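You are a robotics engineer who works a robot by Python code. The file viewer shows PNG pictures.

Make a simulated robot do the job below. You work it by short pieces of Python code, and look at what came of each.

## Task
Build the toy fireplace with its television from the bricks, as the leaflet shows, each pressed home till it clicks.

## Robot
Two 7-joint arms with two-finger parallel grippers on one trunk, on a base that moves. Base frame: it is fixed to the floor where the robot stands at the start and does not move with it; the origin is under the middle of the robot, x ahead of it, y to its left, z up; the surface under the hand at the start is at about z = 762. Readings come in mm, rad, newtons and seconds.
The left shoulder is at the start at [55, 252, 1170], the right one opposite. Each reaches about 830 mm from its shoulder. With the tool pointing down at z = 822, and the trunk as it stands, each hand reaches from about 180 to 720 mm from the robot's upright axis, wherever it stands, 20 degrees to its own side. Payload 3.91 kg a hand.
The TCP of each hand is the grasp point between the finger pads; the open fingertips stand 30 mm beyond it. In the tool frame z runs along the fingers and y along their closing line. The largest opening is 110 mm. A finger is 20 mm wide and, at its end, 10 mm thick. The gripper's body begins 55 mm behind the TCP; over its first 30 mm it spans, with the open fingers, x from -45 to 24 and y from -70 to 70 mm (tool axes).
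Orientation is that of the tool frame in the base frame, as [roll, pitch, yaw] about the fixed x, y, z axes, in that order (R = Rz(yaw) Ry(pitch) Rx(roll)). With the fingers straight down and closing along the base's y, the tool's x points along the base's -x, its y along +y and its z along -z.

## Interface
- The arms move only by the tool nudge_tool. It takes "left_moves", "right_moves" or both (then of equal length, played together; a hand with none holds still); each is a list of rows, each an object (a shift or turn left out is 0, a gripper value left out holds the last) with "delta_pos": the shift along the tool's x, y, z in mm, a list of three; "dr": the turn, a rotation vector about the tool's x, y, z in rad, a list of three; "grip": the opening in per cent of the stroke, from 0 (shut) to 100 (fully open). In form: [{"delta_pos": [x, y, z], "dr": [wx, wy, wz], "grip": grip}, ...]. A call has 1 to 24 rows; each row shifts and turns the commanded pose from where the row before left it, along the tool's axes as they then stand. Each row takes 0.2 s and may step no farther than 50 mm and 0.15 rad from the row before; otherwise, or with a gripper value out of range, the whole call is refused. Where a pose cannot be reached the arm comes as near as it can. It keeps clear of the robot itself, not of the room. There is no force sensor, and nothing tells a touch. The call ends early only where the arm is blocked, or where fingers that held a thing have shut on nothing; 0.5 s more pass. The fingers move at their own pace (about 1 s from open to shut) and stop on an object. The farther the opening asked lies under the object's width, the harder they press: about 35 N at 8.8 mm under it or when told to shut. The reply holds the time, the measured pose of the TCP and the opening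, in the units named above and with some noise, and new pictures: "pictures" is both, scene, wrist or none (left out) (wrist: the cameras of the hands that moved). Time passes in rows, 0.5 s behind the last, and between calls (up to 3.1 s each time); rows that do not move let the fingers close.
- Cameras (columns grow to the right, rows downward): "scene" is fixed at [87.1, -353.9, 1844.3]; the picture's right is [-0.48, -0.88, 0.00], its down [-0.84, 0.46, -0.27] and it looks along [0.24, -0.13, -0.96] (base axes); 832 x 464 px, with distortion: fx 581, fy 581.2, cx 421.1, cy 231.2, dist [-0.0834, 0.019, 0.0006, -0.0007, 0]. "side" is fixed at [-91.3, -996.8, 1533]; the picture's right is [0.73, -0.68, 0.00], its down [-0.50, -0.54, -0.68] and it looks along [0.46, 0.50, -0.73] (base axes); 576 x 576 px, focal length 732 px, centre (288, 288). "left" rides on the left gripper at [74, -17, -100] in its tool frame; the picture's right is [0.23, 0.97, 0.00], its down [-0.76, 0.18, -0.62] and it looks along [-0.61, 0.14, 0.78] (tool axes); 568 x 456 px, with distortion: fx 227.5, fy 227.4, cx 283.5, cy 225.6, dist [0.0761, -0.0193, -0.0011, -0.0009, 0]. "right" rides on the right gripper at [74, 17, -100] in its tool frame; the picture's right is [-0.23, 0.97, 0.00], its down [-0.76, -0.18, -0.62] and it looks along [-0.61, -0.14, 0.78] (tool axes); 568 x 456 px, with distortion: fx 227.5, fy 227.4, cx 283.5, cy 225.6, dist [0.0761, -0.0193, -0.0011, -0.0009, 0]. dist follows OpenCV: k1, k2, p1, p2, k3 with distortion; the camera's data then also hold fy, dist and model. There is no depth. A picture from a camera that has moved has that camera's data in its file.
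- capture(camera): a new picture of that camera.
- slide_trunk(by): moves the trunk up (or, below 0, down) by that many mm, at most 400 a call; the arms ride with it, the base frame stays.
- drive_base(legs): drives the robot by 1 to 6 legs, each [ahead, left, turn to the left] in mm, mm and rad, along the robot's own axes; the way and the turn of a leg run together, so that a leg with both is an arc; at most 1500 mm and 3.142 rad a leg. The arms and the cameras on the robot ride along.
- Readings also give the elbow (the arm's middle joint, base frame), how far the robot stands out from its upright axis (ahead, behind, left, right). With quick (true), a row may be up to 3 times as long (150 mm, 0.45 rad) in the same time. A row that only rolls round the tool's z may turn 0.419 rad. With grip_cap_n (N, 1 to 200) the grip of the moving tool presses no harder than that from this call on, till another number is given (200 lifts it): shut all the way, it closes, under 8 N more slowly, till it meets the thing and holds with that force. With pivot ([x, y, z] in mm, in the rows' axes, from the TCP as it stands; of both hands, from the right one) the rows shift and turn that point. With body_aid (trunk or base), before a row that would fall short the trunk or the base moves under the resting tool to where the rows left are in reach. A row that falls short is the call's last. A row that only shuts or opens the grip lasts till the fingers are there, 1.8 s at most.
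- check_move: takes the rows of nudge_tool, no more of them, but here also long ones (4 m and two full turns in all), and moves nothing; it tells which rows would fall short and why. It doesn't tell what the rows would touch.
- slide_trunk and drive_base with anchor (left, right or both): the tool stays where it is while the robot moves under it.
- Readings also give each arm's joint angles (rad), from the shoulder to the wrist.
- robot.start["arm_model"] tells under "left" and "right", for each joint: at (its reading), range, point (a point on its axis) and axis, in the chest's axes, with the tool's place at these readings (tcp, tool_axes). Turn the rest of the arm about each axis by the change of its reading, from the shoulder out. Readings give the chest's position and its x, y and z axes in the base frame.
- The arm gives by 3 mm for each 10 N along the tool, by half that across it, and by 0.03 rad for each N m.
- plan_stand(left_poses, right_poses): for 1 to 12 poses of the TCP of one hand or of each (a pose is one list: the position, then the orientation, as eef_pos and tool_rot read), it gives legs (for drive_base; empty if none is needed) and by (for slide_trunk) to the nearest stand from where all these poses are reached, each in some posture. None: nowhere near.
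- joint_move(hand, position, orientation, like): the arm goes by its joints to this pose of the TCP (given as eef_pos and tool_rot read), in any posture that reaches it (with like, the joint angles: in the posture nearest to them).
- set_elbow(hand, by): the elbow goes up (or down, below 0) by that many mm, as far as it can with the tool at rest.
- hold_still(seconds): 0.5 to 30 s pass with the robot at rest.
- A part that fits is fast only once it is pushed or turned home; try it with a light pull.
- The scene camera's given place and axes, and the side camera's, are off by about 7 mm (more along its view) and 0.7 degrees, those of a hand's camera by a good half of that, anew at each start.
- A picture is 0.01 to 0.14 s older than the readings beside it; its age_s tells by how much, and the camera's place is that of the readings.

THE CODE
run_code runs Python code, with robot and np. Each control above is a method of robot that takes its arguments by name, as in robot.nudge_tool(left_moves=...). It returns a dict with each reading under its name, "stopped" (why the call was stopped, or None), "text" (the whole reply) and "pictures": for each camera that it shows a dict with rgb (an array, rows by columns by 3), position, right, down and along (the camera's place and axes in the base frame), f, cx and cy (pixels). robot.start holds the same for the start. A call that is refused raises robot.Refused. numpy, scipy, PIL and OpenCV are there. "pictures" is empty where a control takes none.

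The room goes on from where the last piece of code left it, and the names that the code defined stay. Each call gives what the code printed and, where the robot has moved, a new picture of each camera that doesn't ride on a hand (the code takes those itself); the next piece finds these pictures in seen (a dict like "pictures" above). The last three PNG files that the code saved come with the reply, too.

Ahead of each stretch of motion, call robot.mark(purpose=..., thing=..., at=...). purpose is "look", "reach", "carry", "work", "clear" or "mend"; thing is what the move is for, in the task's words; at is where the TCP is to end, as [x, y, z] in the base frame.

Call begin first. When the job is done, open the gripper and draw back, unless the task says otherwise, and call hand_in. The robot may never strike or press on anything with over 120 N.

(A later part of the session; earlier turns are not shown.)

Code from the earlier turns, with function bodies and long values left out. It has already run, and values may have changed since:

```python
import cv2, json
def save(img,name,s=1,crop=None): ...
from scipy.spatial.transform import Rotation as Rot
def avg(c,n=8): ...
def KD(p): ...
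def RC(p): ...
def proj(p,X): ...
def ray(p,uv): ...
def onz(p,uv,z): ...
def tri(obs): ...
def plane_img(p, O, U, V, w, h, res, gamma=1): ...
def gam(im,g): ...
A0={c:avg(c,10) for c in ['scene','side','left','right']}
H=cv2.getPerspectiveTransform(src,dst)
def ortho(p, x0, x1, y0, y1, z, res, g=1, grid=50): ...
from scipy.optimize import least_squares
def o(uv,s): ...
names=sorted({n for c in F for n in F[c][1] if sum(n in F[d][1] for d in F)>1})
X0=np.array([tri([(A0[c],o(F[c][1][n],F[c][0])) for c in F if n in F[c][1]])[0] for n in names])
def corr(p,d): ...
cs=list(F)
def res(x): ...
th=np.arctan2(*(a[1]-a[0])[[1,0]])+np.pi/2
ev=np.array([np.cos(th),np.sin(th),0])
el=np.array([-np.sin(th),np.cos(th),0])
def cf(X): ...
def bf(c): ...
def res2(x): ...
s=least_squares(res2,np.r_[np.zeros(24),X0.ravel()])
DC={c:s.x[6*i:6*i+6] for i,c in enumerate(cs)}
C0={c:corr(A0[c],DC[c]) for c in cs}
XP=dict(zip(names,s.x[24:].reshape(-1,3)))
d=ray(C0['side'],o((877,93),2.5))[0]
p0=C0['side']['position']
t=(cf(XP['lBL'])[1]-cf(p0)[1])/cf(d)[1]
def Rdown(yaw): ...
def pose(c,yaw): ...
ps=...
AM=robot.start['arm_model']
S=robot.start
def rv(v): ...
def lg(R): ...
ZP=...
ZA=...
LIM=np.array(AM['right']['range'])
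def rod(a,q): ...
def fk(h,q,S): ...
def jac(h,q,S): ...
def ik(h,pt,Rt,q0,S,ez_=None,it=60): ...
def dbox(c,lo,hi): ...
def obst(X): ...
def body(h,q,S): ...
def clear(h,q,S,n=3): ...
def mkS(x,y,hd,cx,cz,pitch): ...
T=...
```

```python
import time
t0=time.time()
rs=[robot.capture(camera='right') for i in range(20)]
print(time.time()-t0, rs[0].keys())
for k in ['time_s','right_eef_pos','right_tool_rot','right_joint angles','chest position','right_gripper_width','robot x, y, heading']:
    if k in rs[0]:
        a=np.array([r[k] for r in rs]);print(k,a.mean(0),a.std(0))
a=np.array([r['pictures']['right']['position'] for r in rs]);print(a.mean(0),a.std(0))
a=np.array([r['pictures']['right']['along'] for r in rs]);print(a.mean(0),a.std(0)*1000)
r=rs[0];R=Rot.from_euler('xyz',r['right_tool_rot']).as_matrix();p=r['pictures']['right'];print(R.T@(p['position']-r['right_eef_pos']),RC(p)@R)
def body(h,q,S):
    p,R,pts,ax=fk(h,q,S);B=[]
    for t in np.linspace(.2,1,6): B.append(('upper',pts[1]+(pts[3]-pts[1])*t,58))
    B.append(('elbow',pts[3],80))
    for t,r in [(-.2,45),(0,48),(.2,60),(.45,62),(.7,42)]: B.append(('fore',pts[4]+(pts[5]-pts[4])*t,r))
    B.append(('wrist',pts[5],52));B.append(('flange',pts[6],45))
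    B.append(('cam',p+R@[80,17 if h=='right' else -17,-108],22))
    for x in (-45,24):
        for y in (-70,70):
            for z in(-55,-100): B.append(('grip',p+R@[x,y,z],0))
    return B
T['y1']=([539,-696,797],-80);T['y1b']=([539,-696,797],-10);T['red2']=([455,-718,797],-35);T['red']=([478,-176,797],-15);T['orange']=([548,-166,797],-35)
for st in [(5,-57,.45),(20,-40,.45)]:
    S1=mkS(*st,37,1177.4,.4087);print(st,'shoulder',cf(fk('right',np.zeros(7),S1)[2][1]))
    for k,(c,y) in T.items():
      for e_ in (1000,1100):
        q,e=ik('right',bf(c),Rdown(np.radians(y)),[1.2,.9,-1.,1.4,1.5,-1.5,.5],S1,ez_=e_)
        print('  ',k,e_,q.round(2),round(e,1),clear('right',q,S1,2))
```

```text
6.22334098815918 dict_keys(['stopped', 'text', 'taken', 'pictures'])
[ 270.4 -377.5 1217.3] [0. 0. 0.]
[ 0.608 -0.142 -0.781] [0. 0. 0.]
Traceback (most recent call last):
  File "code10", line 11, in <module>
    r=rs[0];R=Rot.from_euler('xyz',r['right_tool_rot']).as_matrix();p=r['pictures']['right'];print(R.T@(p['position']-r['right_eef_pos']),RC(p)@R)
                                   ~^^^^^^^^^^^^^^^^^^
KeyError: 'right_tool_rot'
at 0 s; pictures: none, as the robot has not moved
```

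```python
print(rs[0]['text'],rs[0]['taken'],rs[-1]['taken'])
for h in ['left','right']:
    R=Rot.from_euler('xyz',S[h+'_tool_rot']).as_matrix();p=A0[h];print(R.T@(p['position']-S[h+'_eef_pos']),(RC(p)@R).round(4).tolist())
print(np.abs(rs[0]['pictures']['right']['rgb'].astype(int)-rs[1]['pictures']['right']['rgb']).mean())
def body(h,q,S):
    p,R,pts,ax=fk(h,q,S);B=[]
    for t in np.linspace(.2,1,6): B.append(('upper',pts[1]+(pts[3]-pts[1])*t,58))
    B.append(('elbow',pts[3],80))
    for t,r in [(-.2,45),(0,48),(.2,60),(.45,62),(.7,42)]: B.append(('fore',pts[4]+(pts[5]-pts[4])*t,r))
    B.append(('wrist',pts[5],52));B.append(('flange',pts[6],45))
    B.append(('cam',p+R@[80,17 if h=='right' else -17,-108],22))
    for x in (-45,24):
        for y in (-70,70):
            for z in(-55,-100): B.append(('grip',p+R@[x,y,z],0))
    return B
T['y1']=([539,-696,797],-80);T['y1b']=([539,-696,797],-10);T['red2']=([455,-718,797],-35);T['red']=([478,-176,797],-15);T['orange']=([548,-166,797],-35)
for st in [(5,-57,.45),(20,-30,.45)]:
    S1=mkS(*st,37,1177.4,.4087);print(st,'shoulder',cf(fk('right',np.zeros(7),S1)[2][1]))
    for k,(c,y) in T.items():
      for e_ in (1000,1100):
        q,e=ik('right',bf(c),Rdown(np.radians(y)),[1.2,.9,-1.,1.4,1.5,-1.5,.5],S1,ez_=e_)
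        print('  ',k,e_,q.round(2),round(e,1),clear('right',q,S1,2))
```

```text
taken  
[ 74.638 -15.264 -98.601] [[0.227, 0.9739, -0.0006], [-0.7603, 0.1769, -0.625], [-0.6086, 0.1423, 0.7806]]
[  73.989   17.484 -101.084] [[-0.2261, 0.9741, 0.0007], [-0.7621, -0.1764, -0.623], [-0.6068, -0.1414, 0.7822]]
2.9908201033687507
(5, -57, 0.45) shoulder [ 220.181 -214.663 1169.452]
   tile 1000 [ 1.32  0.48 -0.74  0.97  0.84 -1.58 -0.66] 0.0 [(15, 'lwall', 'wrist'), (19, 'back', 'grip')]
   tile 1100 [ 1.76  0.6  -1.81  0.97  1.63 -1.17 -0.51] 0.0 [(15, 'lwall', 'wrist'), (19, 'back', 'grip')]
   tileP 1000 [ 0.93  0.96 -0.77  1.89  1.03 -1.6   1.38] 0.0 [(27, 'leaf', 'fore'), (109, 'lwall', 'grip')]
   tileP 1100 [ 1.59  1.09 -1.63  1.89  1.26 -1.24  1.54] 0.0 [(30, 'leaf', 'fore'), (37, 'cab', 'elbow')]
   redP 1000 [ 1.13  0.83 -0.89  1.66  1.04 -1.6   1.31] 0.0 [(14, 'leaf', 'fore'), (61, 'lwall', 'grip')]
   redP 1100 [ 1.67  0.94 -1.68  1.66  1.35 -1.24  1.45] 0.0 [(20, 'leaf', 'fore'), (38, 'cab', 'elbow')]
   redP90 1000 [ 1.13  0.83 -0.89  1.66  1.04 -1.6  -0.26] 0.0 [(14, 'leaf', 'fore'), (78, 'lwall', 'wrist')]
   redP90 1100 [ 1.67  0.94 -1.68  1.66  1.35 -1.24 -0.12] 0.0 [(20, 'leaf', 'fore'), (38, 'cab', 'elbow')]
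   top 1000 [ 1.03  0.85 -0.43  1.89  1.09 -2.01  1.26] 3.6 [(39, 'leaf', 'fore'), (45, 'cab', 'wrist')]
   top 1100 [ 1.48  1.12 -1.1   1.89  1.37 -1.65  1.4 ] 0.0 [(37, 'cab', 'elbow'), (48, 'leaf', 'fore')]
   blk2 1000 [ 1.11  0.82 -0.65  1.27  0.99 -1.58  0.87] 0.0 [(-23, 'leaf', 'fore'), (27, 'back', 'wrist')]
   blk2 1100 [ 1.65  0.98 -1.63  1.27  1.49 -1.2   1.  ] 0.0 [(-22, 'leaf', 'fore'), (27, 'back', 'wrist')]
   blk2b 1000 [ 1.11  0.82 -0.65  1.27  0.99 -1.58 -0.53] 0.0 [(-23, 'leaf', 'fore'), (2, 'back', 'grip')]
   blk2b 1100 [ 1.65  0.98 -1.63  1.27  1.49 -1.2  -0.4 ] 0.0 [(-22, 'leaf', 'fore'), (2, 'back', 'grip')]
   white 1000 [ 1.21  0.81 -1.36  2.23  0.94 -1.59  1.51] 0.0 [(38, 'lwall', 'grip'), (49, 'leaf', 'elbow')]
   white 1100 [ 1.75  0.78 -1.98  2.23  1.07 -1.24  1.73] 0.0 [(38, 'cab', 'elbow'), (38, 'lwall', 'grip')]
   brown 1000 [ 1.19  0.81 -1.18  1.98  1.01 -1.57  0.35] 0.0 [(45, 'lwall', 'grip'), (49, 'leaf', 'elbow')]
   brown 1100 [ 1.73  0.83 -1.86  1.98  1.21 -1.21  0.52] 0.0 [(37, 'cab', 'elbow'), (45, 'lwall', 'grip')]
   y1 1000 [-0.16  0.85  1.36  0.87  0.72 -1.6   0.72] 0.0 [(3, 'leaf', 'grip'), (5, 'rcab', 'grip')]
   y1 1100 [-0.81  1.03  0.91  0.87  1.66 -1.19  0.89] 0.0 [(3, 'leaf', 'grip'), (5, 'rcab', 'grip')]
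   y2 1000 [-0.46  0.59  1.47  1.11  0.92 -1.59 -0.21] 0.0 [(13, 'rcab', 'wrist'), (69, 'leaf', 'grip')]
   y2 1100 [-0.92  0.71  1.08  1.11  1.55 -1.2  -0.07] 0.0 [(13, 'rcab', 'wrist'), (69, 'leaf', 'grip')]
   grey 1000 [-0.39  0.84  0.31  2.46  0.8  -1.6   0.92] 0.0 [(75, 'leaf', 'grip'), (184, 'cab', 'wrist')]
   grey 1100 [-0.67  1.25  0.36  2.46  0.87 -1.26  1.23] 0.0 [(75, 'leaf', 'grip'), (78, 'cab', 'elbow')]
   y1b 1000 [-0.16  0.85  1.36  0.87  0.72 -1.6  -0.5 ] 0.0 [(-22, 'leaf', 'grip'), (-14, 'rcab', 'grip')]
   y1b 1100 [-0.81  1.03  0.91  0.87  1.66 -1.19 -0.34] 0.0 [(-22, 'leaf', 'grip'), (-14, 'rcab', 'grip')]
   red2 1000 [-0.4   0.68  1.44  1.05  0.88 -1.59 -0.09] 0.0 [(-9, 'rcab', 'wrist'), (31, 'leaf', 'grip')]
   red2 1100 [-0.9   0.81  1.05  1.05  1.58 -1.19  0.05] 0.0 [(-9, 'rcab', 'wrist'), (31, 'leaf', 'grip')]
   red 1000 [-0.02  1.02  0.02  2.3   0.91 -1.59  1.54] 0.0 [(56, 'leaf', 'grip'), (162, 'cab', 'elbow')]
   red 1100 [ 0.18  1.41 -0.38  2.3   1.02 -1.25  1.78] 0.0 [(43, 'cab', 'elbow'), (56, 'leaf', 'grip')]
   orange 1000 [ 0.23  1.05 -0.09  2.07  0.99 -1.58  1.77] 0.0 [(19, 'leaf', 'flange'), (148, 'cab', 'elbow')]
   orange 1100 [ 0.7   1.4  -0.79  2.07  1.17 -1.23  1.96] 0.0 [(19, 'leaf', 'flange'), (38, 'cab', 'elbow')]
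(20, -30, 0.45) shoulder [ 228.517 -184.922 1169.452]
   tile 1000 [ 1.28  0.6  -0.81  1.12  0.94 -1.57 -0.59] 0.0 [(15, 'lwall', 'wrist'), (19, 'back', 'grip')]
   tile 1100 [ 1.74  0.71 -1.76  1.12  1.55 -1.18 -0.46] 0.0 [(15, 'lwall', 'wrist'), (19, 'back', 'grip')]
   tileP 1000 [ 0.79  1.01 -0.64  1.96  1.02 -1.6   1.35] 0.0 [(29, 'leaf', 'fore'), (109, 'lwall', 'grip')]
   tileP 1100 [ 1.51  1.18 -1.57  1.96  1.23 -1.25  1.52] 0.0 [(31, 'leaf', 'fore'), (38, 'cab', 'elbow')]
   redP 1000 [ 1.03  0.9  -0.81  1.75  1.04 -1.6   1.3 ] 0.0 [(14, 'leaf', 'fore'), (61, 'lwall', 'grip')]
   redP 1100 [ 1.63  1.03 -1.65  1.75  1.32 -1.24  1.45] 0.0 [(19, 'leaf', 'fore'), (38, 'cab', 'elbow')]
   redP90 1000 [ 1.03  0.9  -0.81  1.75  1.04 -1.6  -0.27] 0.0 [(14, 'leaf', 'fore'), (78, 'lwall', 'wrist')]
   redP90 1100 [ 1.63  1.03 -1.65  1.75  1.32 -1.24 -0.12] 0.0 [(19, 'leaf', 'fore'), (38, 'cab', 'elbow')]
   top 1000 [ 0.93  0.91 -0.33  1.96  1.12 -2.01  1.25] 2.7 [(40, 'leaf', 'fore'), (45, 'cab', 'wrist')]
   top 1100 [ 1.37  1.2  -0.99  1.96  1.38 -1.65  1.38] 0.0 [(38, 'cab', 'elbow'), (50, 'leaf', 'fore')]
   blk2 1000 [ 1.01  0.89 -0.59  1.36  1.01 -1.58  0.86] 0.0 [(-23, 'leaf', 'fore'), (27, 'back', 'wrist')]
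   blk2 1100 [ 1.6   1.07 -1.57  1.36  1.46 -1.21  1.  ] 0.0 [(-22, 'leaf', 'fore'), (27, 'back', 'wrist')]
   blk2b 1000 [ 1.01  0.89 -0.59  1.36  1.01 -1.58 -0.53] 0.0 [(-23, 'leaf', 'fore'), (2, 'back', 'grip')]
   blk2b 1100 [ 1.6   1.07 -1.57  1.36  1.46 -1.21 -0.4 ] 0.0 [(-22, 'leaf', 'fore'), (2, 'back', 'grip')]
   white 1000 [ 1.13  0.89 -1.33  2.31  0.9  -1.59  1.51] 0.0 [(38, 'lwall', 'grip'), (48, 'leaf', 'elbow')]
   white 1100 [ 1.74  0.85 -2.01  2.31  1.01 -1.25  1.75] 0.0 [(37, 'cab', 'elbow'), (38, 'lwall', 'grip')]
   brown 1000 [ 1.1   0.89 -1.13  2.07  0.98 -1.57  0.35] 0.0 [(45, 'lwall', 'grip'), (48, 'leaf', 'elbow')]
   brown 1100 [ 1.7   0.92 -1.86  2.07  1.16 -1.22  0.54] 0.0 [(37, 'cab', 'elbow'), (45, 'lwall', 'grip')]
   y1 1000 [ 0.22  0.94  1.81  0.66  0.   -1.62  0.37] 0.4 [(2, 'leaf', 'grip'), (5, 'rcab', 'grip')]
   y1 1100 [-0.77  1.1   0.78  0.66  1.82 -1.17  0.72] 0.0 [(3, 'leaf', 'grip'), (5, 'rcab', 'grip')]
   y2 1000 [-0.39  0.66  1.6   0.93  0.78 -1.6  -0.37] 0.0 [(13, 'rcab', 'wrist'), (69, 'leaf', 'grip')]
   y2 1100 [-0.91  0.76  1.05  0.93  1.63 -1.19 -0.21] 0.0 [(13, 'rcab', 'wrist'), (69, 'leaf', 'grip')]
   grey 1000 [-0.5   0.72  0.45  2.47  0.79 -1.6   0.77] 0.0 [(75, 'leaf', 'grip'), (184, 'cab', 'wrist')]
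   grey 1100 [-0.83  1.11  0.51  2.47  0.86 -1.26  1.09] 0.0 [(75, 'leaf', 'grip'), (98, 'hd2', 'elbow')]
   y1b 1000 [ 0.22  0.94  1.81  0.66  0.   -1.62 -0.85] 0.4 [(-22, 'leaf', 'grip'), (-14, 'rcab', 'grip')]
   y1b 1100 [-0.77  1.1   0.78  0.66  1.82 -1.17 -0.5 ] 0.0 [(-22, 'leaf', 'grip'), (-14, 'rcab', 'grip')]
   red2 1000 [-0.3   0.75  1.59  0.86  0.7  -1.6  -0.26] 0.0 [(-9, 'rcab', 'wrist'), (31, 'leaf', 'grip')]
   red2 1100 [-0.88  0.87  1.    0.86  1.67 -1.18 -0.09] 0.0 [(-9, 'rcab', 'wrist'), (31, 'leaf', 'grip')]
   red 1000 [-0.2   0.96  0.21  2.33  0.89 -1.59  1.44] 0.0 [(56, 'leaf', 'grip'), (173, 'cab', 'upper')]
   red 1100 [-0.39  1.35  0.18  2.33  1.   -1.25  1.69] 0.0 [(52, 'cab', 'elbow'), (56, 'leaf', 'grip')]
   orange 1000 [ 0.05  1.03  0.1   2.11  0.98 -1.58  1.7 ] 0.0 [(19, 'leaf', 'flange'), (154, 'cab', 'upper')]
   orange 1100 [ 0.1   1.4  -0.2   2.11  1.14 -1.23  1.9 ] 0.0 [(19, 'leaf', 'flange'), (41, 'cab', 'elbow')]
at 0 s; pictures: none, as the robot has not moved
```

```python
leg=np.array([-3.4,-51,.45])
def stand_at(t):
    a,b,h_=leg*t
    if abs(h_)<1e-6: return (0,0,0)
    V=np.array([[np.sin(h_),-(1-np.cos(h_))],[1-np.cos(h_),np.sin(h_)]])/h_;d=V@[a,b];return (d[0],d[1],h_)
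S1=mkS(*stand_at(1),37,1177.4,.4087)
q1,e=ik('right',bf([505,-80,905]),Rdown(np.radians(15)),[1.2,.9,-1.,1.4,1.5,-1.5,.5],S1,ez_=1060);print(q1,e,stand_at(1))
q0=np.array(S['right_joint angles'])
for t in np.linspace(0,1,11):
    q=q0+(q1-q0)*t;p,R,pts,ax=fk('right',q,S);print(round(t,1),cf(p).round(),cf(pts[5]).round(),cf(pts[3]).round(),R[:,2].round(2),clear('right',q,S))
for t in np.linspace(0,1,6):
    St=mkS(*stand_at(t),37,1177.4,.4087);p,R,pts,ax=fk('right',q1,St);print(round(t,1),cf(p).round(),clear('right',q1,St),clear('left',S['left_joint angles'],St))
p,R,_,_=fk('right',q1,S);print(p,Rot.from_matrix(R).as_euler('xyz'))
```

```text
[ 0.92   1.194 -0.639  2.291  1.262 -1.715  1.327] 1.7322663270372664e-05 (np.float64(7.9962554756339905), np.float64(-50.04827131483031), np.float64(0.45))
0.0 [ 427. -303. 1116.] [ 427. -303. 1306.] [ 209. -522. 1305.] [ 0. -0. -1.] [(-7, 'cab', 'wrist'), (60, 'hd2', 'fore'), (113, 'hd1', 'grip')]
0.1 [ 428. -318. 1094.] [ 429. -318. 1284.] [ 207. -533. 1280.] [-0.  0. -1.] [(-8, 'cab', 'wrist'), (49, 'hd2', 'fore'), (136, 'hd1', 'grip')]
0.2 [ 428. -327. 1070.] [ 430. -328. 1260.] [ 207. -541. 1254.] [-0.01  0.01 -1.  ] [(-10, 'cab', 'wrist'), (42, 'hd2', 'fore'), (158, 'hd1', 'grip')]
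0.3 [ 428. -332. 1046.] [ 431. -333. 1236.] [ 209. -547. 1228.] [-0.02  0.01 -1.  ] [(-11, 'cab', 'wrist'), (38, 'hd2', 'fore'), (166, 'hd1', 'wrist')]
0.4 [ 427. -332. 1022.] [ 432. -333. 1211.] [ 212. -549. 1201.] [-0.03  0.01 -1.  ] [(-11, 'cab', 'wrist'), (41, 'hd2', 'fore'), (168, 'hd1', 'wrist')]
0.5 [ 426. -326.  998.] [ 433. -328. 1188.] [ 218. -549. 1175.] [-0.03  0.02 -1.  ] [(-2, 'cab', 'wrist'), (53, 'hd2', 'fore'), (168, 'hd1', 'wrist')]
0.6 [ 426. -317.  975.] [ 433. -318. 1165.] [ 225. -546. 1149.] [-0.03  0.02 -1.  ] [(14, 'cab', 'wrist'), (71, 'hd2', 'fore'), (161, 'leaf', 'grip')]
0.7 [ 425. -303.  954.] [ 432. -304. 1144.] [ 234. -540. 1124.] [-0.03  0.02 -1.  ] [(32, 'cab', 'wrist'), (91, 'hd2', 'fore'), (150, 'leaf', 'grip')]
0.8 [ 425. -285.  935.] [ 430. -286. 1125.] [ 244. -531. 1101.] [-0.03  0.01 -1.  ] [(49, 'cab', 'wrist'), (112, 'hd2', 'fore'), (141, 'leaf', 'grip')]
0.9 [ 424. -264.  919.] [ 427. -265. 1109.] [ 256. -520. 1080.] [-0.02  0.01 -1.  ] [(66, 'cab', 'wrist'), (132, 'hd2', 'fore'), (134, 'leaf', 'grip')]
1.0 [ 423. -241.  905.] [ 423. -241. 1095.] [ 269. -506. 1060.] [ 0. -0. -1.] [(80, 'cab', 'wrist'), (129, 'leaf', 'grip'), (143, 'hd1', 'wrist')]
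0.0 [ 423. -241.  905.] [(80, 'cab', 'wrist'), (129, 'leaf', 'grip'), (144, 'hd1', 'wrist')] [(-8, 'lwall', 'fore'), (82, 'hd1', 'grip'), (108, 'cab', 'fore')]
0.2 [ 445. -212.  905.] [(73, 'cab', 'wrist'), (114, 'leaf', 'grip'), (126, 'hd1', 'wrist')] [(3, 'lwall', 'fore'), (89, 'hd1', 'grip'), (111, 'cab', 'grip')]
0.4 [ 464. -181.  905.] [(71, 'cab', 'wrist'), (104, 'leaf', 'grip'), (111, 'hd1', 'wrist')] [(17, 'lwall', 'fore'), (102, 'hd1', 'grip'), (110, 'cab', 'grip')]
0.6 [ 481. -149.  905.] [(71, 'cab', 'wrist'), (84, 'leaf', 'grip'), (101, 'hd1', 'wrist')] [(33, 'lwall', 'fore'), (112, 'cab', 'grip'), (119, 'hd1', 'grip')]
0.8 [ 495. -115.  905.] [(67, 'leaf', 'grip'), (71, 'cab', 'wrist'), (98, 'hd1', 'wrist')] [(31, 'lwall', 'wrist'), (115, 'cab', 'grip'), (128, 'room', 'elbow')]
1.0 [505. -80. 905.] [(71, 'cab', 'wrist'), (94, 'leaf', 'grip'), (100, 'hd1', 'wrist')] [(33, 'lwall', 'wrist'), (120, 'cab', 'grip'), (132, 'room', 'elbow')]
[ 355.474 -332.207  905.011] [3.142 0.    2.72 ]
at 0 s; pictures: none, as the robot has not moved
```

```python
q1,e=ik('right',bf([450,-105,915]),Rdown(np.radians(10)),[1.2,.9,-1.,1.4,1.5,-1.5,.5],S1,ez_=1060);print(q1,e)
for t in np.linspace(0,1,11):
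    q=q0+(q1-q0)*t;p,R,pts,ax=fk('right',q,S);print(round(t,1),cf(p).round(),cf(pts[5]).round(),cf(pts[3]).round(),R[:,2].round(2),clear('right',q,S))
```

```text
[ 0.685  1.235 -0.433  2.505  1.266 -1.747  1.534] 8.394372384345588e-06
0.0 [ 427. -303. 1116.] [ 427. -303. 1306.] [ 209. -522. 1305.] [ 0. -0. -1.] [(-7, 'cab', 'wrist'), (60, 'hd2', 'fore'), (113, 'hd1', 'grip')]
0.1 [ 422. -313. 1091.] [ 425. -311. 1281.] [ 209. -532. 1281.] [-0.02 -0.01 -1.  ] [(-5, 'cab', 'wrist'), (54, 'hd2', 'fore'), (133, 'hd1', 'grip')]
0.2 [ 417. -319. 1066.] [ 422. -315. 1256.] [ 210. -539. 1257.] [-0.03 -0.01 -1.  ] [(-2, 'cab', 'wrist'), (50, 'hd2', 'fore'), (148, 'hd1', 'wrist')]
0.3 [ 411. -321. 1041.] [ 419. -316. 1231.] [ 212. -545. 1232.] [-0.05 -0.02 -1.  ] [(1, 'cab', 'wrist'), (50, 'hd2', 'fore'), (149, 'hd1', 'wrist')]
0.4 [ 404. -319. 1018.] [ 414. -313. 1207.] [ 214. -548. 1206.] [-0.06 -0.02 -1.  ] [(7, 'cab', 'wrist'), (57, 'hd2', 'fore'), (150, 'hd1', 'wrist')]
0.5 [ 398. -314.  996.] [ 408. -307. 1185.] [ 217. -549. 1181.] [-0.06 -0.02 -1.  ] [(19, 'cab', 'wrist'), (71, 'hd2', 'fore'), (150, 'hd1', 'wrist')]
0.6 [ 391. -304.  975.] [ 401. -297. 1165.] [ 221. -548. 1156.] [-0.06 -0.02 -1.  ] [(36, 'cab', 'wrist'), (88, 'hd2', 'fore'), (149, 'hd1', 'wrist')]
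0.7 [ 384. -292.  956.] [ 393. -286. 1146.] [ 225. -544. 1131.] [-0.05 -0.02 -1.  ] [(54, 'cab', 'wrist'), (107, 'hd2', 'fore'), (149, 'hd1', 'wrist')]
0.8 [ 377. -277.  940.] [ 384. -272. 1130.] [ 230. -538. 1106.] [-0.04 -0.02 -1.  ] [(72, 'cab', 'wrist'), (126, 'hd2', 'fore'), (148, 'hd1', 'wrist')]
0.9 [ 370. -259.  926.] [ 374. -256. 1116.] [ 236. -530. 1083.] [-0.02 -0.01 -1.  ] [(89, 'cab', 'wrist'), (145, 'hd2', 'fore'), (147, 'hd1', 'wrist')]
1.0 [ 362. -239.  915.] [ 362. -239. 1105.] [ 242. -520. 1060.] [ 0. -0. -1.] [(105, 'cab', 'wrist'), (147, 'hd1', 'wrist'), (165, 'hd2', 'fore')]
at 0 s; pictures: none, as the robot has not moved
```

```python
q1,e=ik('right',bf([478,-45,910]),Rdown(np.radians(10)),[1.2,.9,-1.,1.4,1.5,-1.5,.5],S1,ez_=1060);print(q1,e)
ws=[cf(fk('right',q0+(q1-q0)*t,S)[2][5]) for t in np.linspace(0,1,11)];print(np.array(ws).round())
assert max(w[0] for w in ws)<427.5
p,R,_,_=fk('right',q1,S)
LOG=[]
def L3(x): return [float(round(a,1)) for a in x]
def st(r):
    global S,Pm,Rm
    S=r;Pm=np.array(r['right_eef_pos']);Rm=Rot.from_euler('xyz',r['right_tool_rot']).as_matrix();LOG.append({k:v for k,v in r.items() if k!='pictures'})
    q=r['right_joint angles'];pf,Rf,pts,_=fk('right',q,r)
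    print('t',r['time_s'],'stop',r['stopped'],'tcp',cf(Pm).round(1),'yaw %.1f'%np.degrees(np.arctan2(-cf(Rm[:,1])[0],cf(Rm[:,1])[1])),'z',cf(Rm[:,2]).round(3),'w',r['right_gripper_width'],'elbow',cf(r['right_elbow']).round(),'q',np.round(q,2),'fk-',cf(pf-Pm).round(1),'chest',r['chest position'],clear('right',q,r,2))
robot.mark(purpose='reach',thing='dark grey tile',at=L3(bf([708,70,793])))
r=robot.joint_move(hand='right',position=L3(p),orientation=[float(a) for a in Rot.from_matrix(R).as_euler('xyz')],like=[float(a) for a in q1]);st(r);print(r['text'])
V=[]
def look(n=4):
    p=avg('right',n);p['P']=Pm.copy();p['R']=Rm.copy();p['S']=LOG[-1];V.append(p);return p
p=look();save(gam(p['rgb'],.75)[::-1,::-1],'r.png',2)
```

```text
[ 1.16   1.115 -0.892  2.32   1.271 -1.73   1.572] 7.896725576587746e-07
[[ 427. -303. 1306.]
 [ 428. -320. 1282.]
 [ 428. -331. 1256.]
 [ 429. -335. 1230.]
 [ 430. -331. 1204.]
 [ 431. -321. 1179.]
 [ 431. -305. 1157.]
 [ 430. -283. 1138.]
 [ 427. -257. 1122.]
 [ 422. -228. 1109.]
 [ 414. -198. 1100.]]
Traceback (most recent call last):
  File "code14", line 4, in <module>
    assert max(w[0] for w in ws)<427.5
           ^^^^^^^^^^^^^^^^^^^^^^^^^^^
AssertionError
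at 0 s; pictures: none, as the robot has not moved
```

```python
q1,e=ik('right',bf([372,-290,905]),Rdown(np.radians(-15)),[.7,1.2,-.4,2.4,1.3,-1.7,1.5],S,ez_=1060);print(q1,e)
ws=[cf(fk('right',q0+(q1-q0)*t,S)[2][5]) for t in np.linspace(0,1,11)];print(np.array(ws).round())
for t in np.linspace(0,1,4):
    St=mkS(*stand_at(t),37,1177.4,.4087);print(cf(fk('right',q1,St)[0]).round(),clear('right',q1,St))
assert max(w[0] for w in ws)<427.5 and e<1
p,R,_,_=fk('right',q1,S)
LOG=[]
def L3(x): return [float(round(a,1)) for a in x]
def st(r):
    global S,Pm,Rm
    S=r;Pm=np.array(r['right_eef_pos']);Rm=Rot.from_euler('xyz',r['right_tool_rot']).as_matrix();LOG.append({k:v for k,v in r.items() if k!='pictures'})
    q=r['right_joint angles'];pf,Rf,pts,_=fk('right',q,r)
    print('t',r['time_s'],'stop',r['stopped'],'tcp',cf(Pm).round(1),'yaw %.1f'%np.degrees(np.arctan2(-cf(Rm[:,1])[0],cf(Rm[:,1])[1])),'z',cf(Rm[:,2]).round(3),'w',r['right_gripper_width'],'elbow',cf(r['right_elbow']).round(),'q',np.round(q,2),'fk-',cf(pf-Pm).round(1),'chest',r['chest position'],clear('right',q,r,2))
robot.mark(purpose='reach',thing='dark grey tile',at=L3(bf([708,70,793])))
r=robot.joint_move(hand='right',position=L3(p),orientation=[float(a) for a in Rot.from_matrix(R).as_euler('xyz')],like=[float(a) for a in q1]);st(r);print(r['text'])
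V=[]
def look(n=4):
    p=avg('right',n);p['P']=Pm.copy();p['R']=Rm.copy();p['S']=LOG[-1];V.append(p);return p
p=look();save(gam(p['rgb'],.75)[::-1,::-1],'r.png',2)
```

```text
[ 0.188  1.242  0.074  2.443  1.244 -1.716  1.295] 8.814683930057764e-05
[[ 427. -303. 1306.]
 [ 428. -307. 1281.]
 [ 427. -310. 1257.]
 [ 425. -311. 1233.]
 [ 421. -311. 1210.]
 [ 416. -310. 1187.]
 [ 409. -308. 1166.]
 [ 401. -305. 1146.]
 [ 393. -301. 1128.]
 [ 383. -296. 1111.]
 [ 372. -290. 1095.]]
[ 372. -290.  905.] [(106, 'cab', 'wrist'), (164, 'hd2', 'fore'), (169, 'leaf', 'grip')]
[ 415. -248.  905.] [(83, 'cab', 'wrist'), (139, 'leaf', 'grip'), (148, 'hd2', 'fore')]
[ 452. -200.  905.] [(72, 'cab', 'wrist'), (112, 'leaf', 'grip'), (120, 'hd1', 'wrist')]
[ 481. -146.  905.] [(71, 'cab', 'wrist'), (78, 'leaf', 'grip'), (101, 'hd1', 'wrist')]
Traceback (most recent call last):
  File "code15", line 6, in <module>
    assert max(w[0] for w in ws)<427.5 and e<1
           ^^^^^^^^^^^^^^^^^^^^^^^^^^^^^^^^^^^
AssertionError
at 0 s; pictures: none, as the robot has not moved
```

```python
q1,e=ik('right',bf([365,-295,905]),Rdown(np.radians(-15)),[.7,1.2,-.4,2.4,1.3,-1.7,1.5],S,ez_=1060);print(q1,e)
ws=[cf(fk('right',q0+(q1-q0)*t,S)[2][5]) for t in np.linspace(0,1,11)];print(max(w[0] for w in ws))
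assert max(w[0] for w in ws)<428 and e<1
p,R,_,_=fk('right',q1,S)
LOG=[]
def L3(x): return [float(round(a,1)) for a in x]
def st(r):
    global S,Pm,Rm
    S=r;Pm=np.array(r['right_eef_pos']);Rm=Rot.from_euler('xyz',r['right_tool_rot']).as_matrix();LOG.append({k:v for k,v in r.items() if k!='pictures'})
    q=r['right_joint angles'];pf,Rf,pts,_=fk('right',q,r)
    print('t',r['time_s'],'stop',r['stopped'],'tcp',cf(Pm).round(1),'yaw %.1f'%np.degrees(np.arctan2(-cf(Rm[:,1])[0],cf(Rm[:,1])[1])),'z',cf(Rm[:,2]).round(3),'w',r['right_gripper_width'],'elbow',cf(r['right_elbow']).round(),'q',np.round(q,2),'fk-',cf(pf-Pm).round(1),'chest',r['chest position'],clear('right',q,r,2))
robot.mark(purpose='reach',thing='dark grey tile',at=L3(p))
r=robot.joint_move(hand='right',position=L3(p),orientation=[float(a) for a in Rot.from_matrix(R).as_euler('xyz')],like=[float(a) for a in q1]);st(r);print(r['text'])
V=[]
def look(n=4):
    p=avg('right',n);p['P']=Pm.copy();p['R']=Rm.copy();p['S']=LOG[-1];V.append(p);return p
p=look();save(gam(p['rgb'],.75)[::-1,::-1],'r.png',2)
```

```text
[ 0.093  1.233  0.166  2.462  1.241 -1.717  1.281] 4.090811292258721e-06
427.90480509579265
t 2.3 stop None tcp [ 364.4 -295.2  905.8] yaw -14.8 z [ 0.005  0.002 -1.   ] w 110.1 elbow [ 178. -541. 1062.] q [ 0.08  1.24  0.18  2.46  1.24 -1.71  1.28] fk- [ 0.4  0.  -1.2] chest [37.1, 0.3, 1177.0] [(111, 'cab', 'wrist'), (166, 'hd2', 'fore')]
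time_s: 2.3
left_eef_pos: [296.9, -34.9, 1117.2]
left_tool_rot: [-3.14, -0.001, -3.139]
left_gripper_width: 110.2
left_joint angles: [2.44, 0.143, -1.524, 1.991, -1.11, 1.485, -1.299]
left_elbow: [354.8, 269.0, 1316.8]
right_eef_pos: [286.1, -371.6, 905.8]
right_tool_rot: [3.138, 0.004, 2.649]
right_gripper_width: 110.1
right_joint angles: [0.08, 1.239, 0.176, 2.464, 1.241, -1.707, 1.279]
right_elbow: [48.2, -567.3, 1061.9]
trunk travel left (down, up): [-430.0, 84.0]
robot x, y, heading: [-0.2, 1.1, 0.002]
stands out: [427.0, 280.0, 331.0, 647.0]
chest position: [37.1, 0.3, 1177.0]
chest axes: [[0.9173, 0.0, -0.3981], [0.0, 1.0, 0.0], [0.3981, 0.0, 0.9173]]
at 2 s; pictures: scene, side, r.png
```

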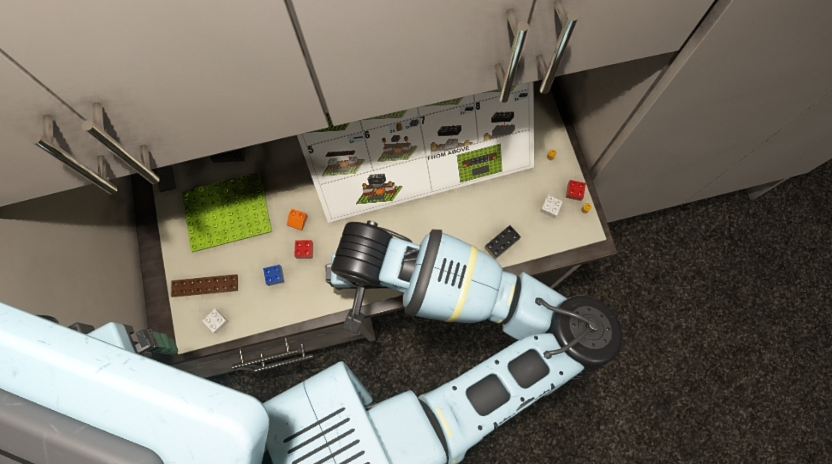

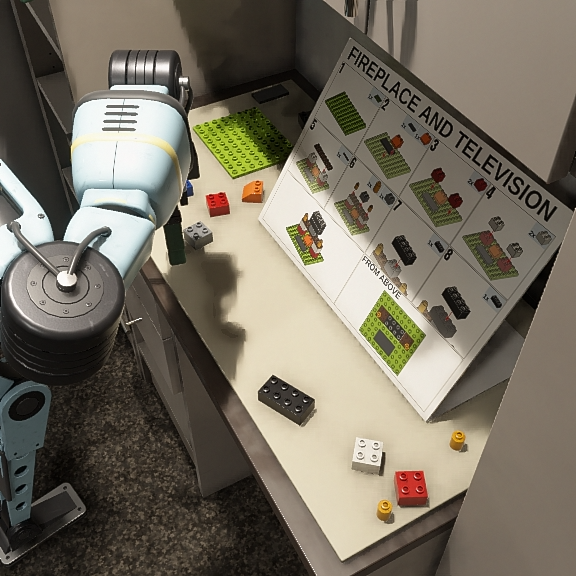

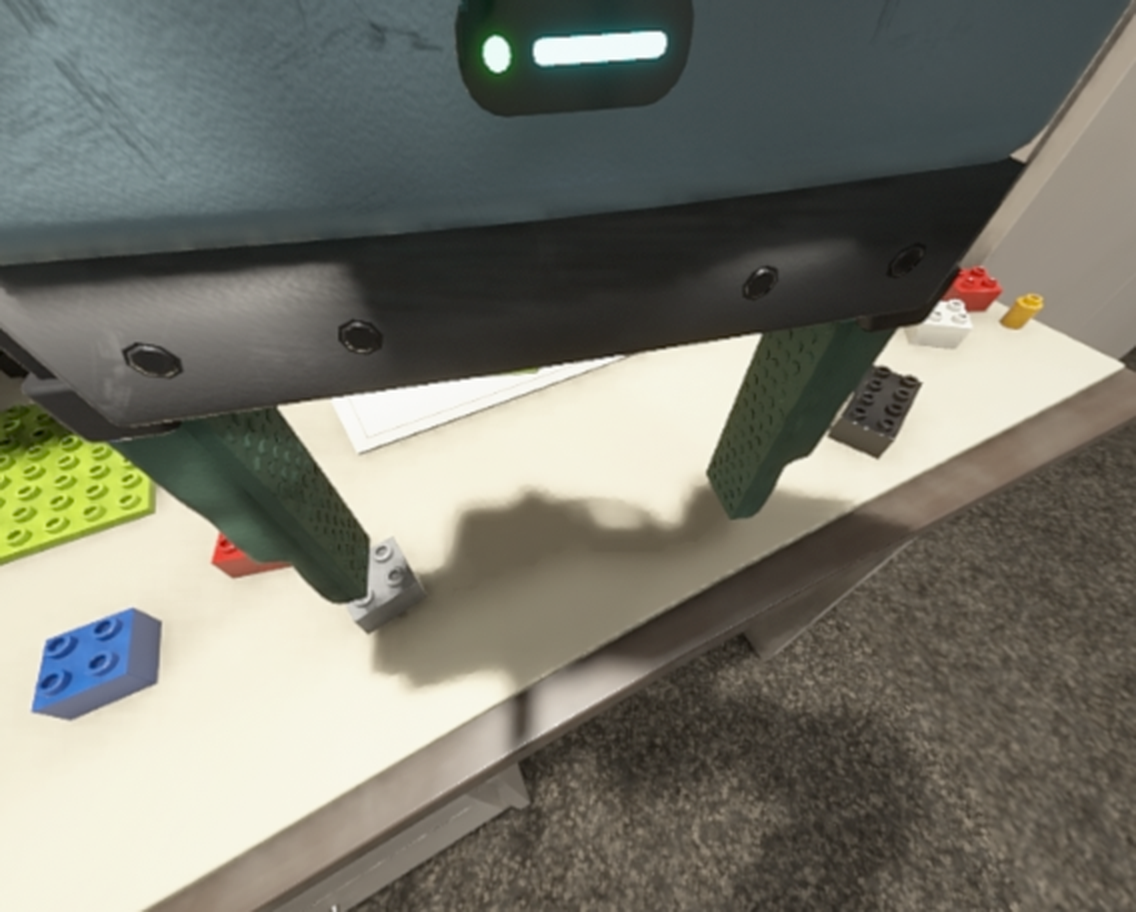

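```python
A1={c:avg(c,10) for c in ['scene','side']}
C1={c:corr(A1[c],DC[c]) for c in A1}
robot.mark(purpose='reach',thing='dark grey tile',at=L3(bf([477,-153,905])))
r=robot.drive_base(legs=[[float(a) for a in leg]]);st(r);print(r['text'])
p=look();save(gam(p['rgb'],.75)[::-1,::-1],'r.png',2)
def orthoc(p,v0,v1,l0,l1,z,res,g=1,grid=50):
    im=plane_img(p,bf([v1,l1,z]),-el,-ev,l1-l0,v1-v0,res,g).copy()
    if grid:
        for x in np.arange(np.ceil(v0/grid)*grid,v1,grid):
            i=int(round((v1-x)/res)); cv2.putText(im,str(int(x)),(2,i+4),0,.4,(0,255,255),1)
            for y in np.arange(np.ceil(l0/grid)*grid,l1,grid):
                j=int(round((l1-y)/res)); cv2.drawMarker(im,(j,i),(0,255,255),0,5)
        for y in np.arange(np.ceil(l0/grid)*grid,l1,grid):
            j=int(round((l1-y)/res)); cv2.putText(im,str(int(y)),(j-14,12),0,.4,(0,255,255),1)
    return im
save(orthoc(C1['scene'],320,760,-790,170,782,.6,.7),'so.png')
```

```text
t 4.1 stop None tcp [ 477.5 -144.8  906.2] yaw 12.0 z [ 0.     0.004 -1.   ] w 110.1 elbow [ 426. -446. 1060.] q [ 0.08  1.24  0.18  2.46  1.24 -1.7   1.28] fk- [-0.3  0.5 -0.7] chest [40.4, -32.1, 1177.6] [(70, 'cab', 'wrist'), (80, 'leaf', 'grip')]
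time_s: 4.1
left_eef_pos: [288.7, 54.0, 1115.8]
left_tool_rot: [-3.138, 0.0, -2.673]
left_gripper_width: 110.2
left_joint angles: [2.44, 0.143, -1.524, 1.991, -1.11, 1.485, -1.299]
left_elbow: [205.3, 351.0, 1317.9]
right_eef_pos: [431.0, -251.5, 906.2]
right_tool_rot: [3.138, 0.001, 3.117]
right_gripper_width: 110.1
right_joint angles: [0.082, 1.239, 0.175, 2.464, 1.243, -1.705, 1.279]
right_elbow: [311.3, -533.1, 1059.9]
trunk travel left (down, up): [-430.0, 84.0]
robot x, y, heading: [9.4, -45.6, 0.469]
stands out: [427.0, 280.0, 331.0, 647.0]
chest position: [40.4, -32.1, 1177.6]
chest axes: [[0.8189, 0.4136, -0.3979], [-0.4509, 0.8926, -0.0001], [0.3551, 0.1795, 0.9174]]
at 4 s; pictures: scene, side, r.png, so.png
```

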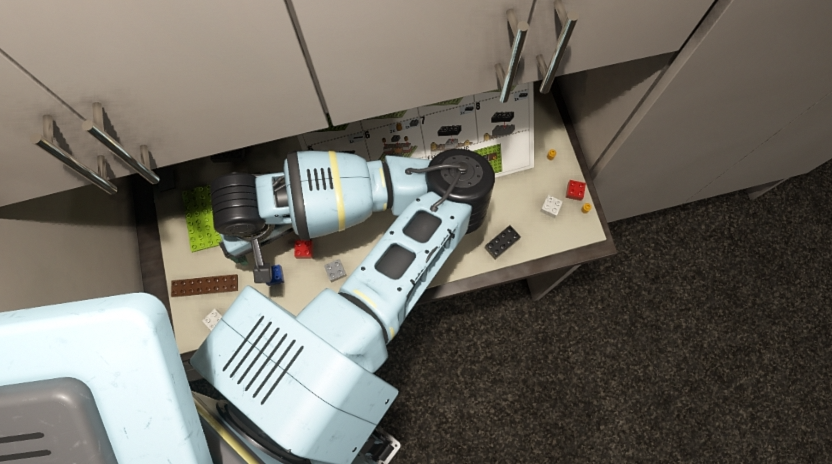

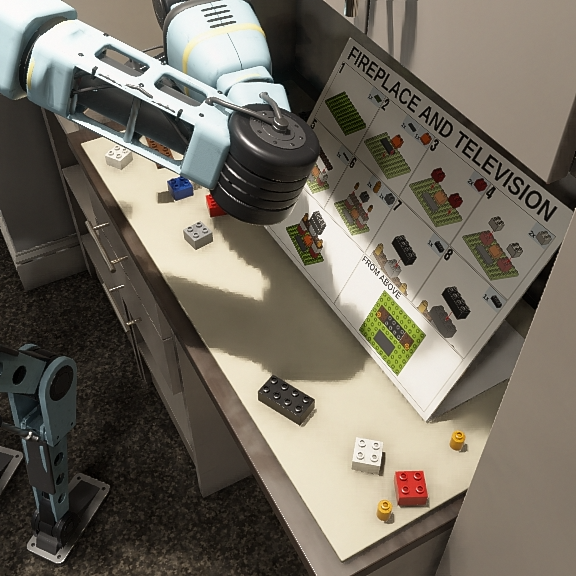

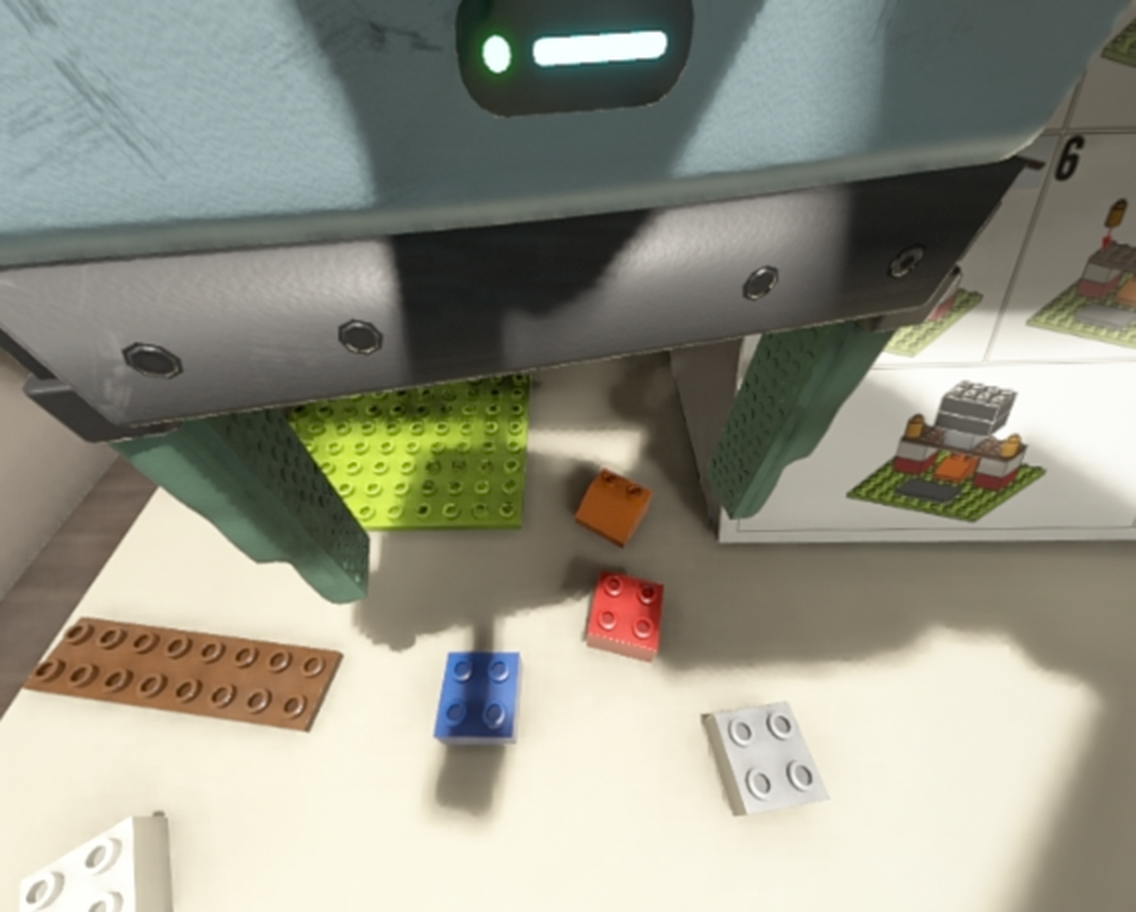

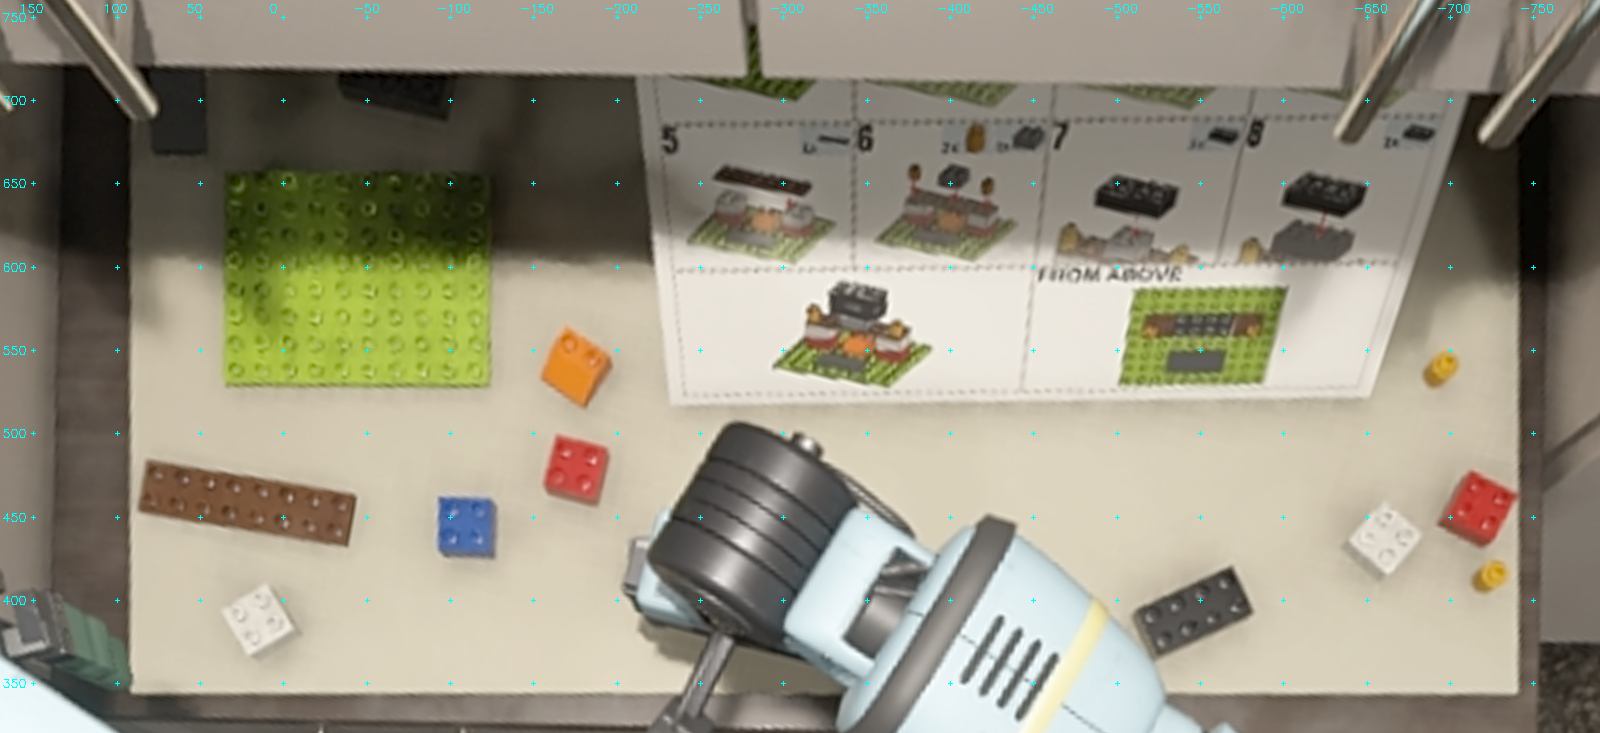

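```python
p=avg('right',12)
save(gam(p['rgb'],.8)[::-1,::-1],'a.png',10,(415,180,535,270))
save(gam(p['rgb'],.7)[::-1,::-1],'b.png',10,(500,85,568,180))
L=cv2.warpPerspective(A1['side']['rgb'],H,(1500,1060),flags=cv2.INTER_CUBIC)
im=np.vstack([np.hstack([L[115:425,390:750],L[115:425,745:1105]]),np.hstack([L[115:425,1100:1460],L[425:735,30:390]])])
save(gam(im,.6),'c.png',2)
```

```text
at 4 s; pictures: a.png, b.png, c.png
```

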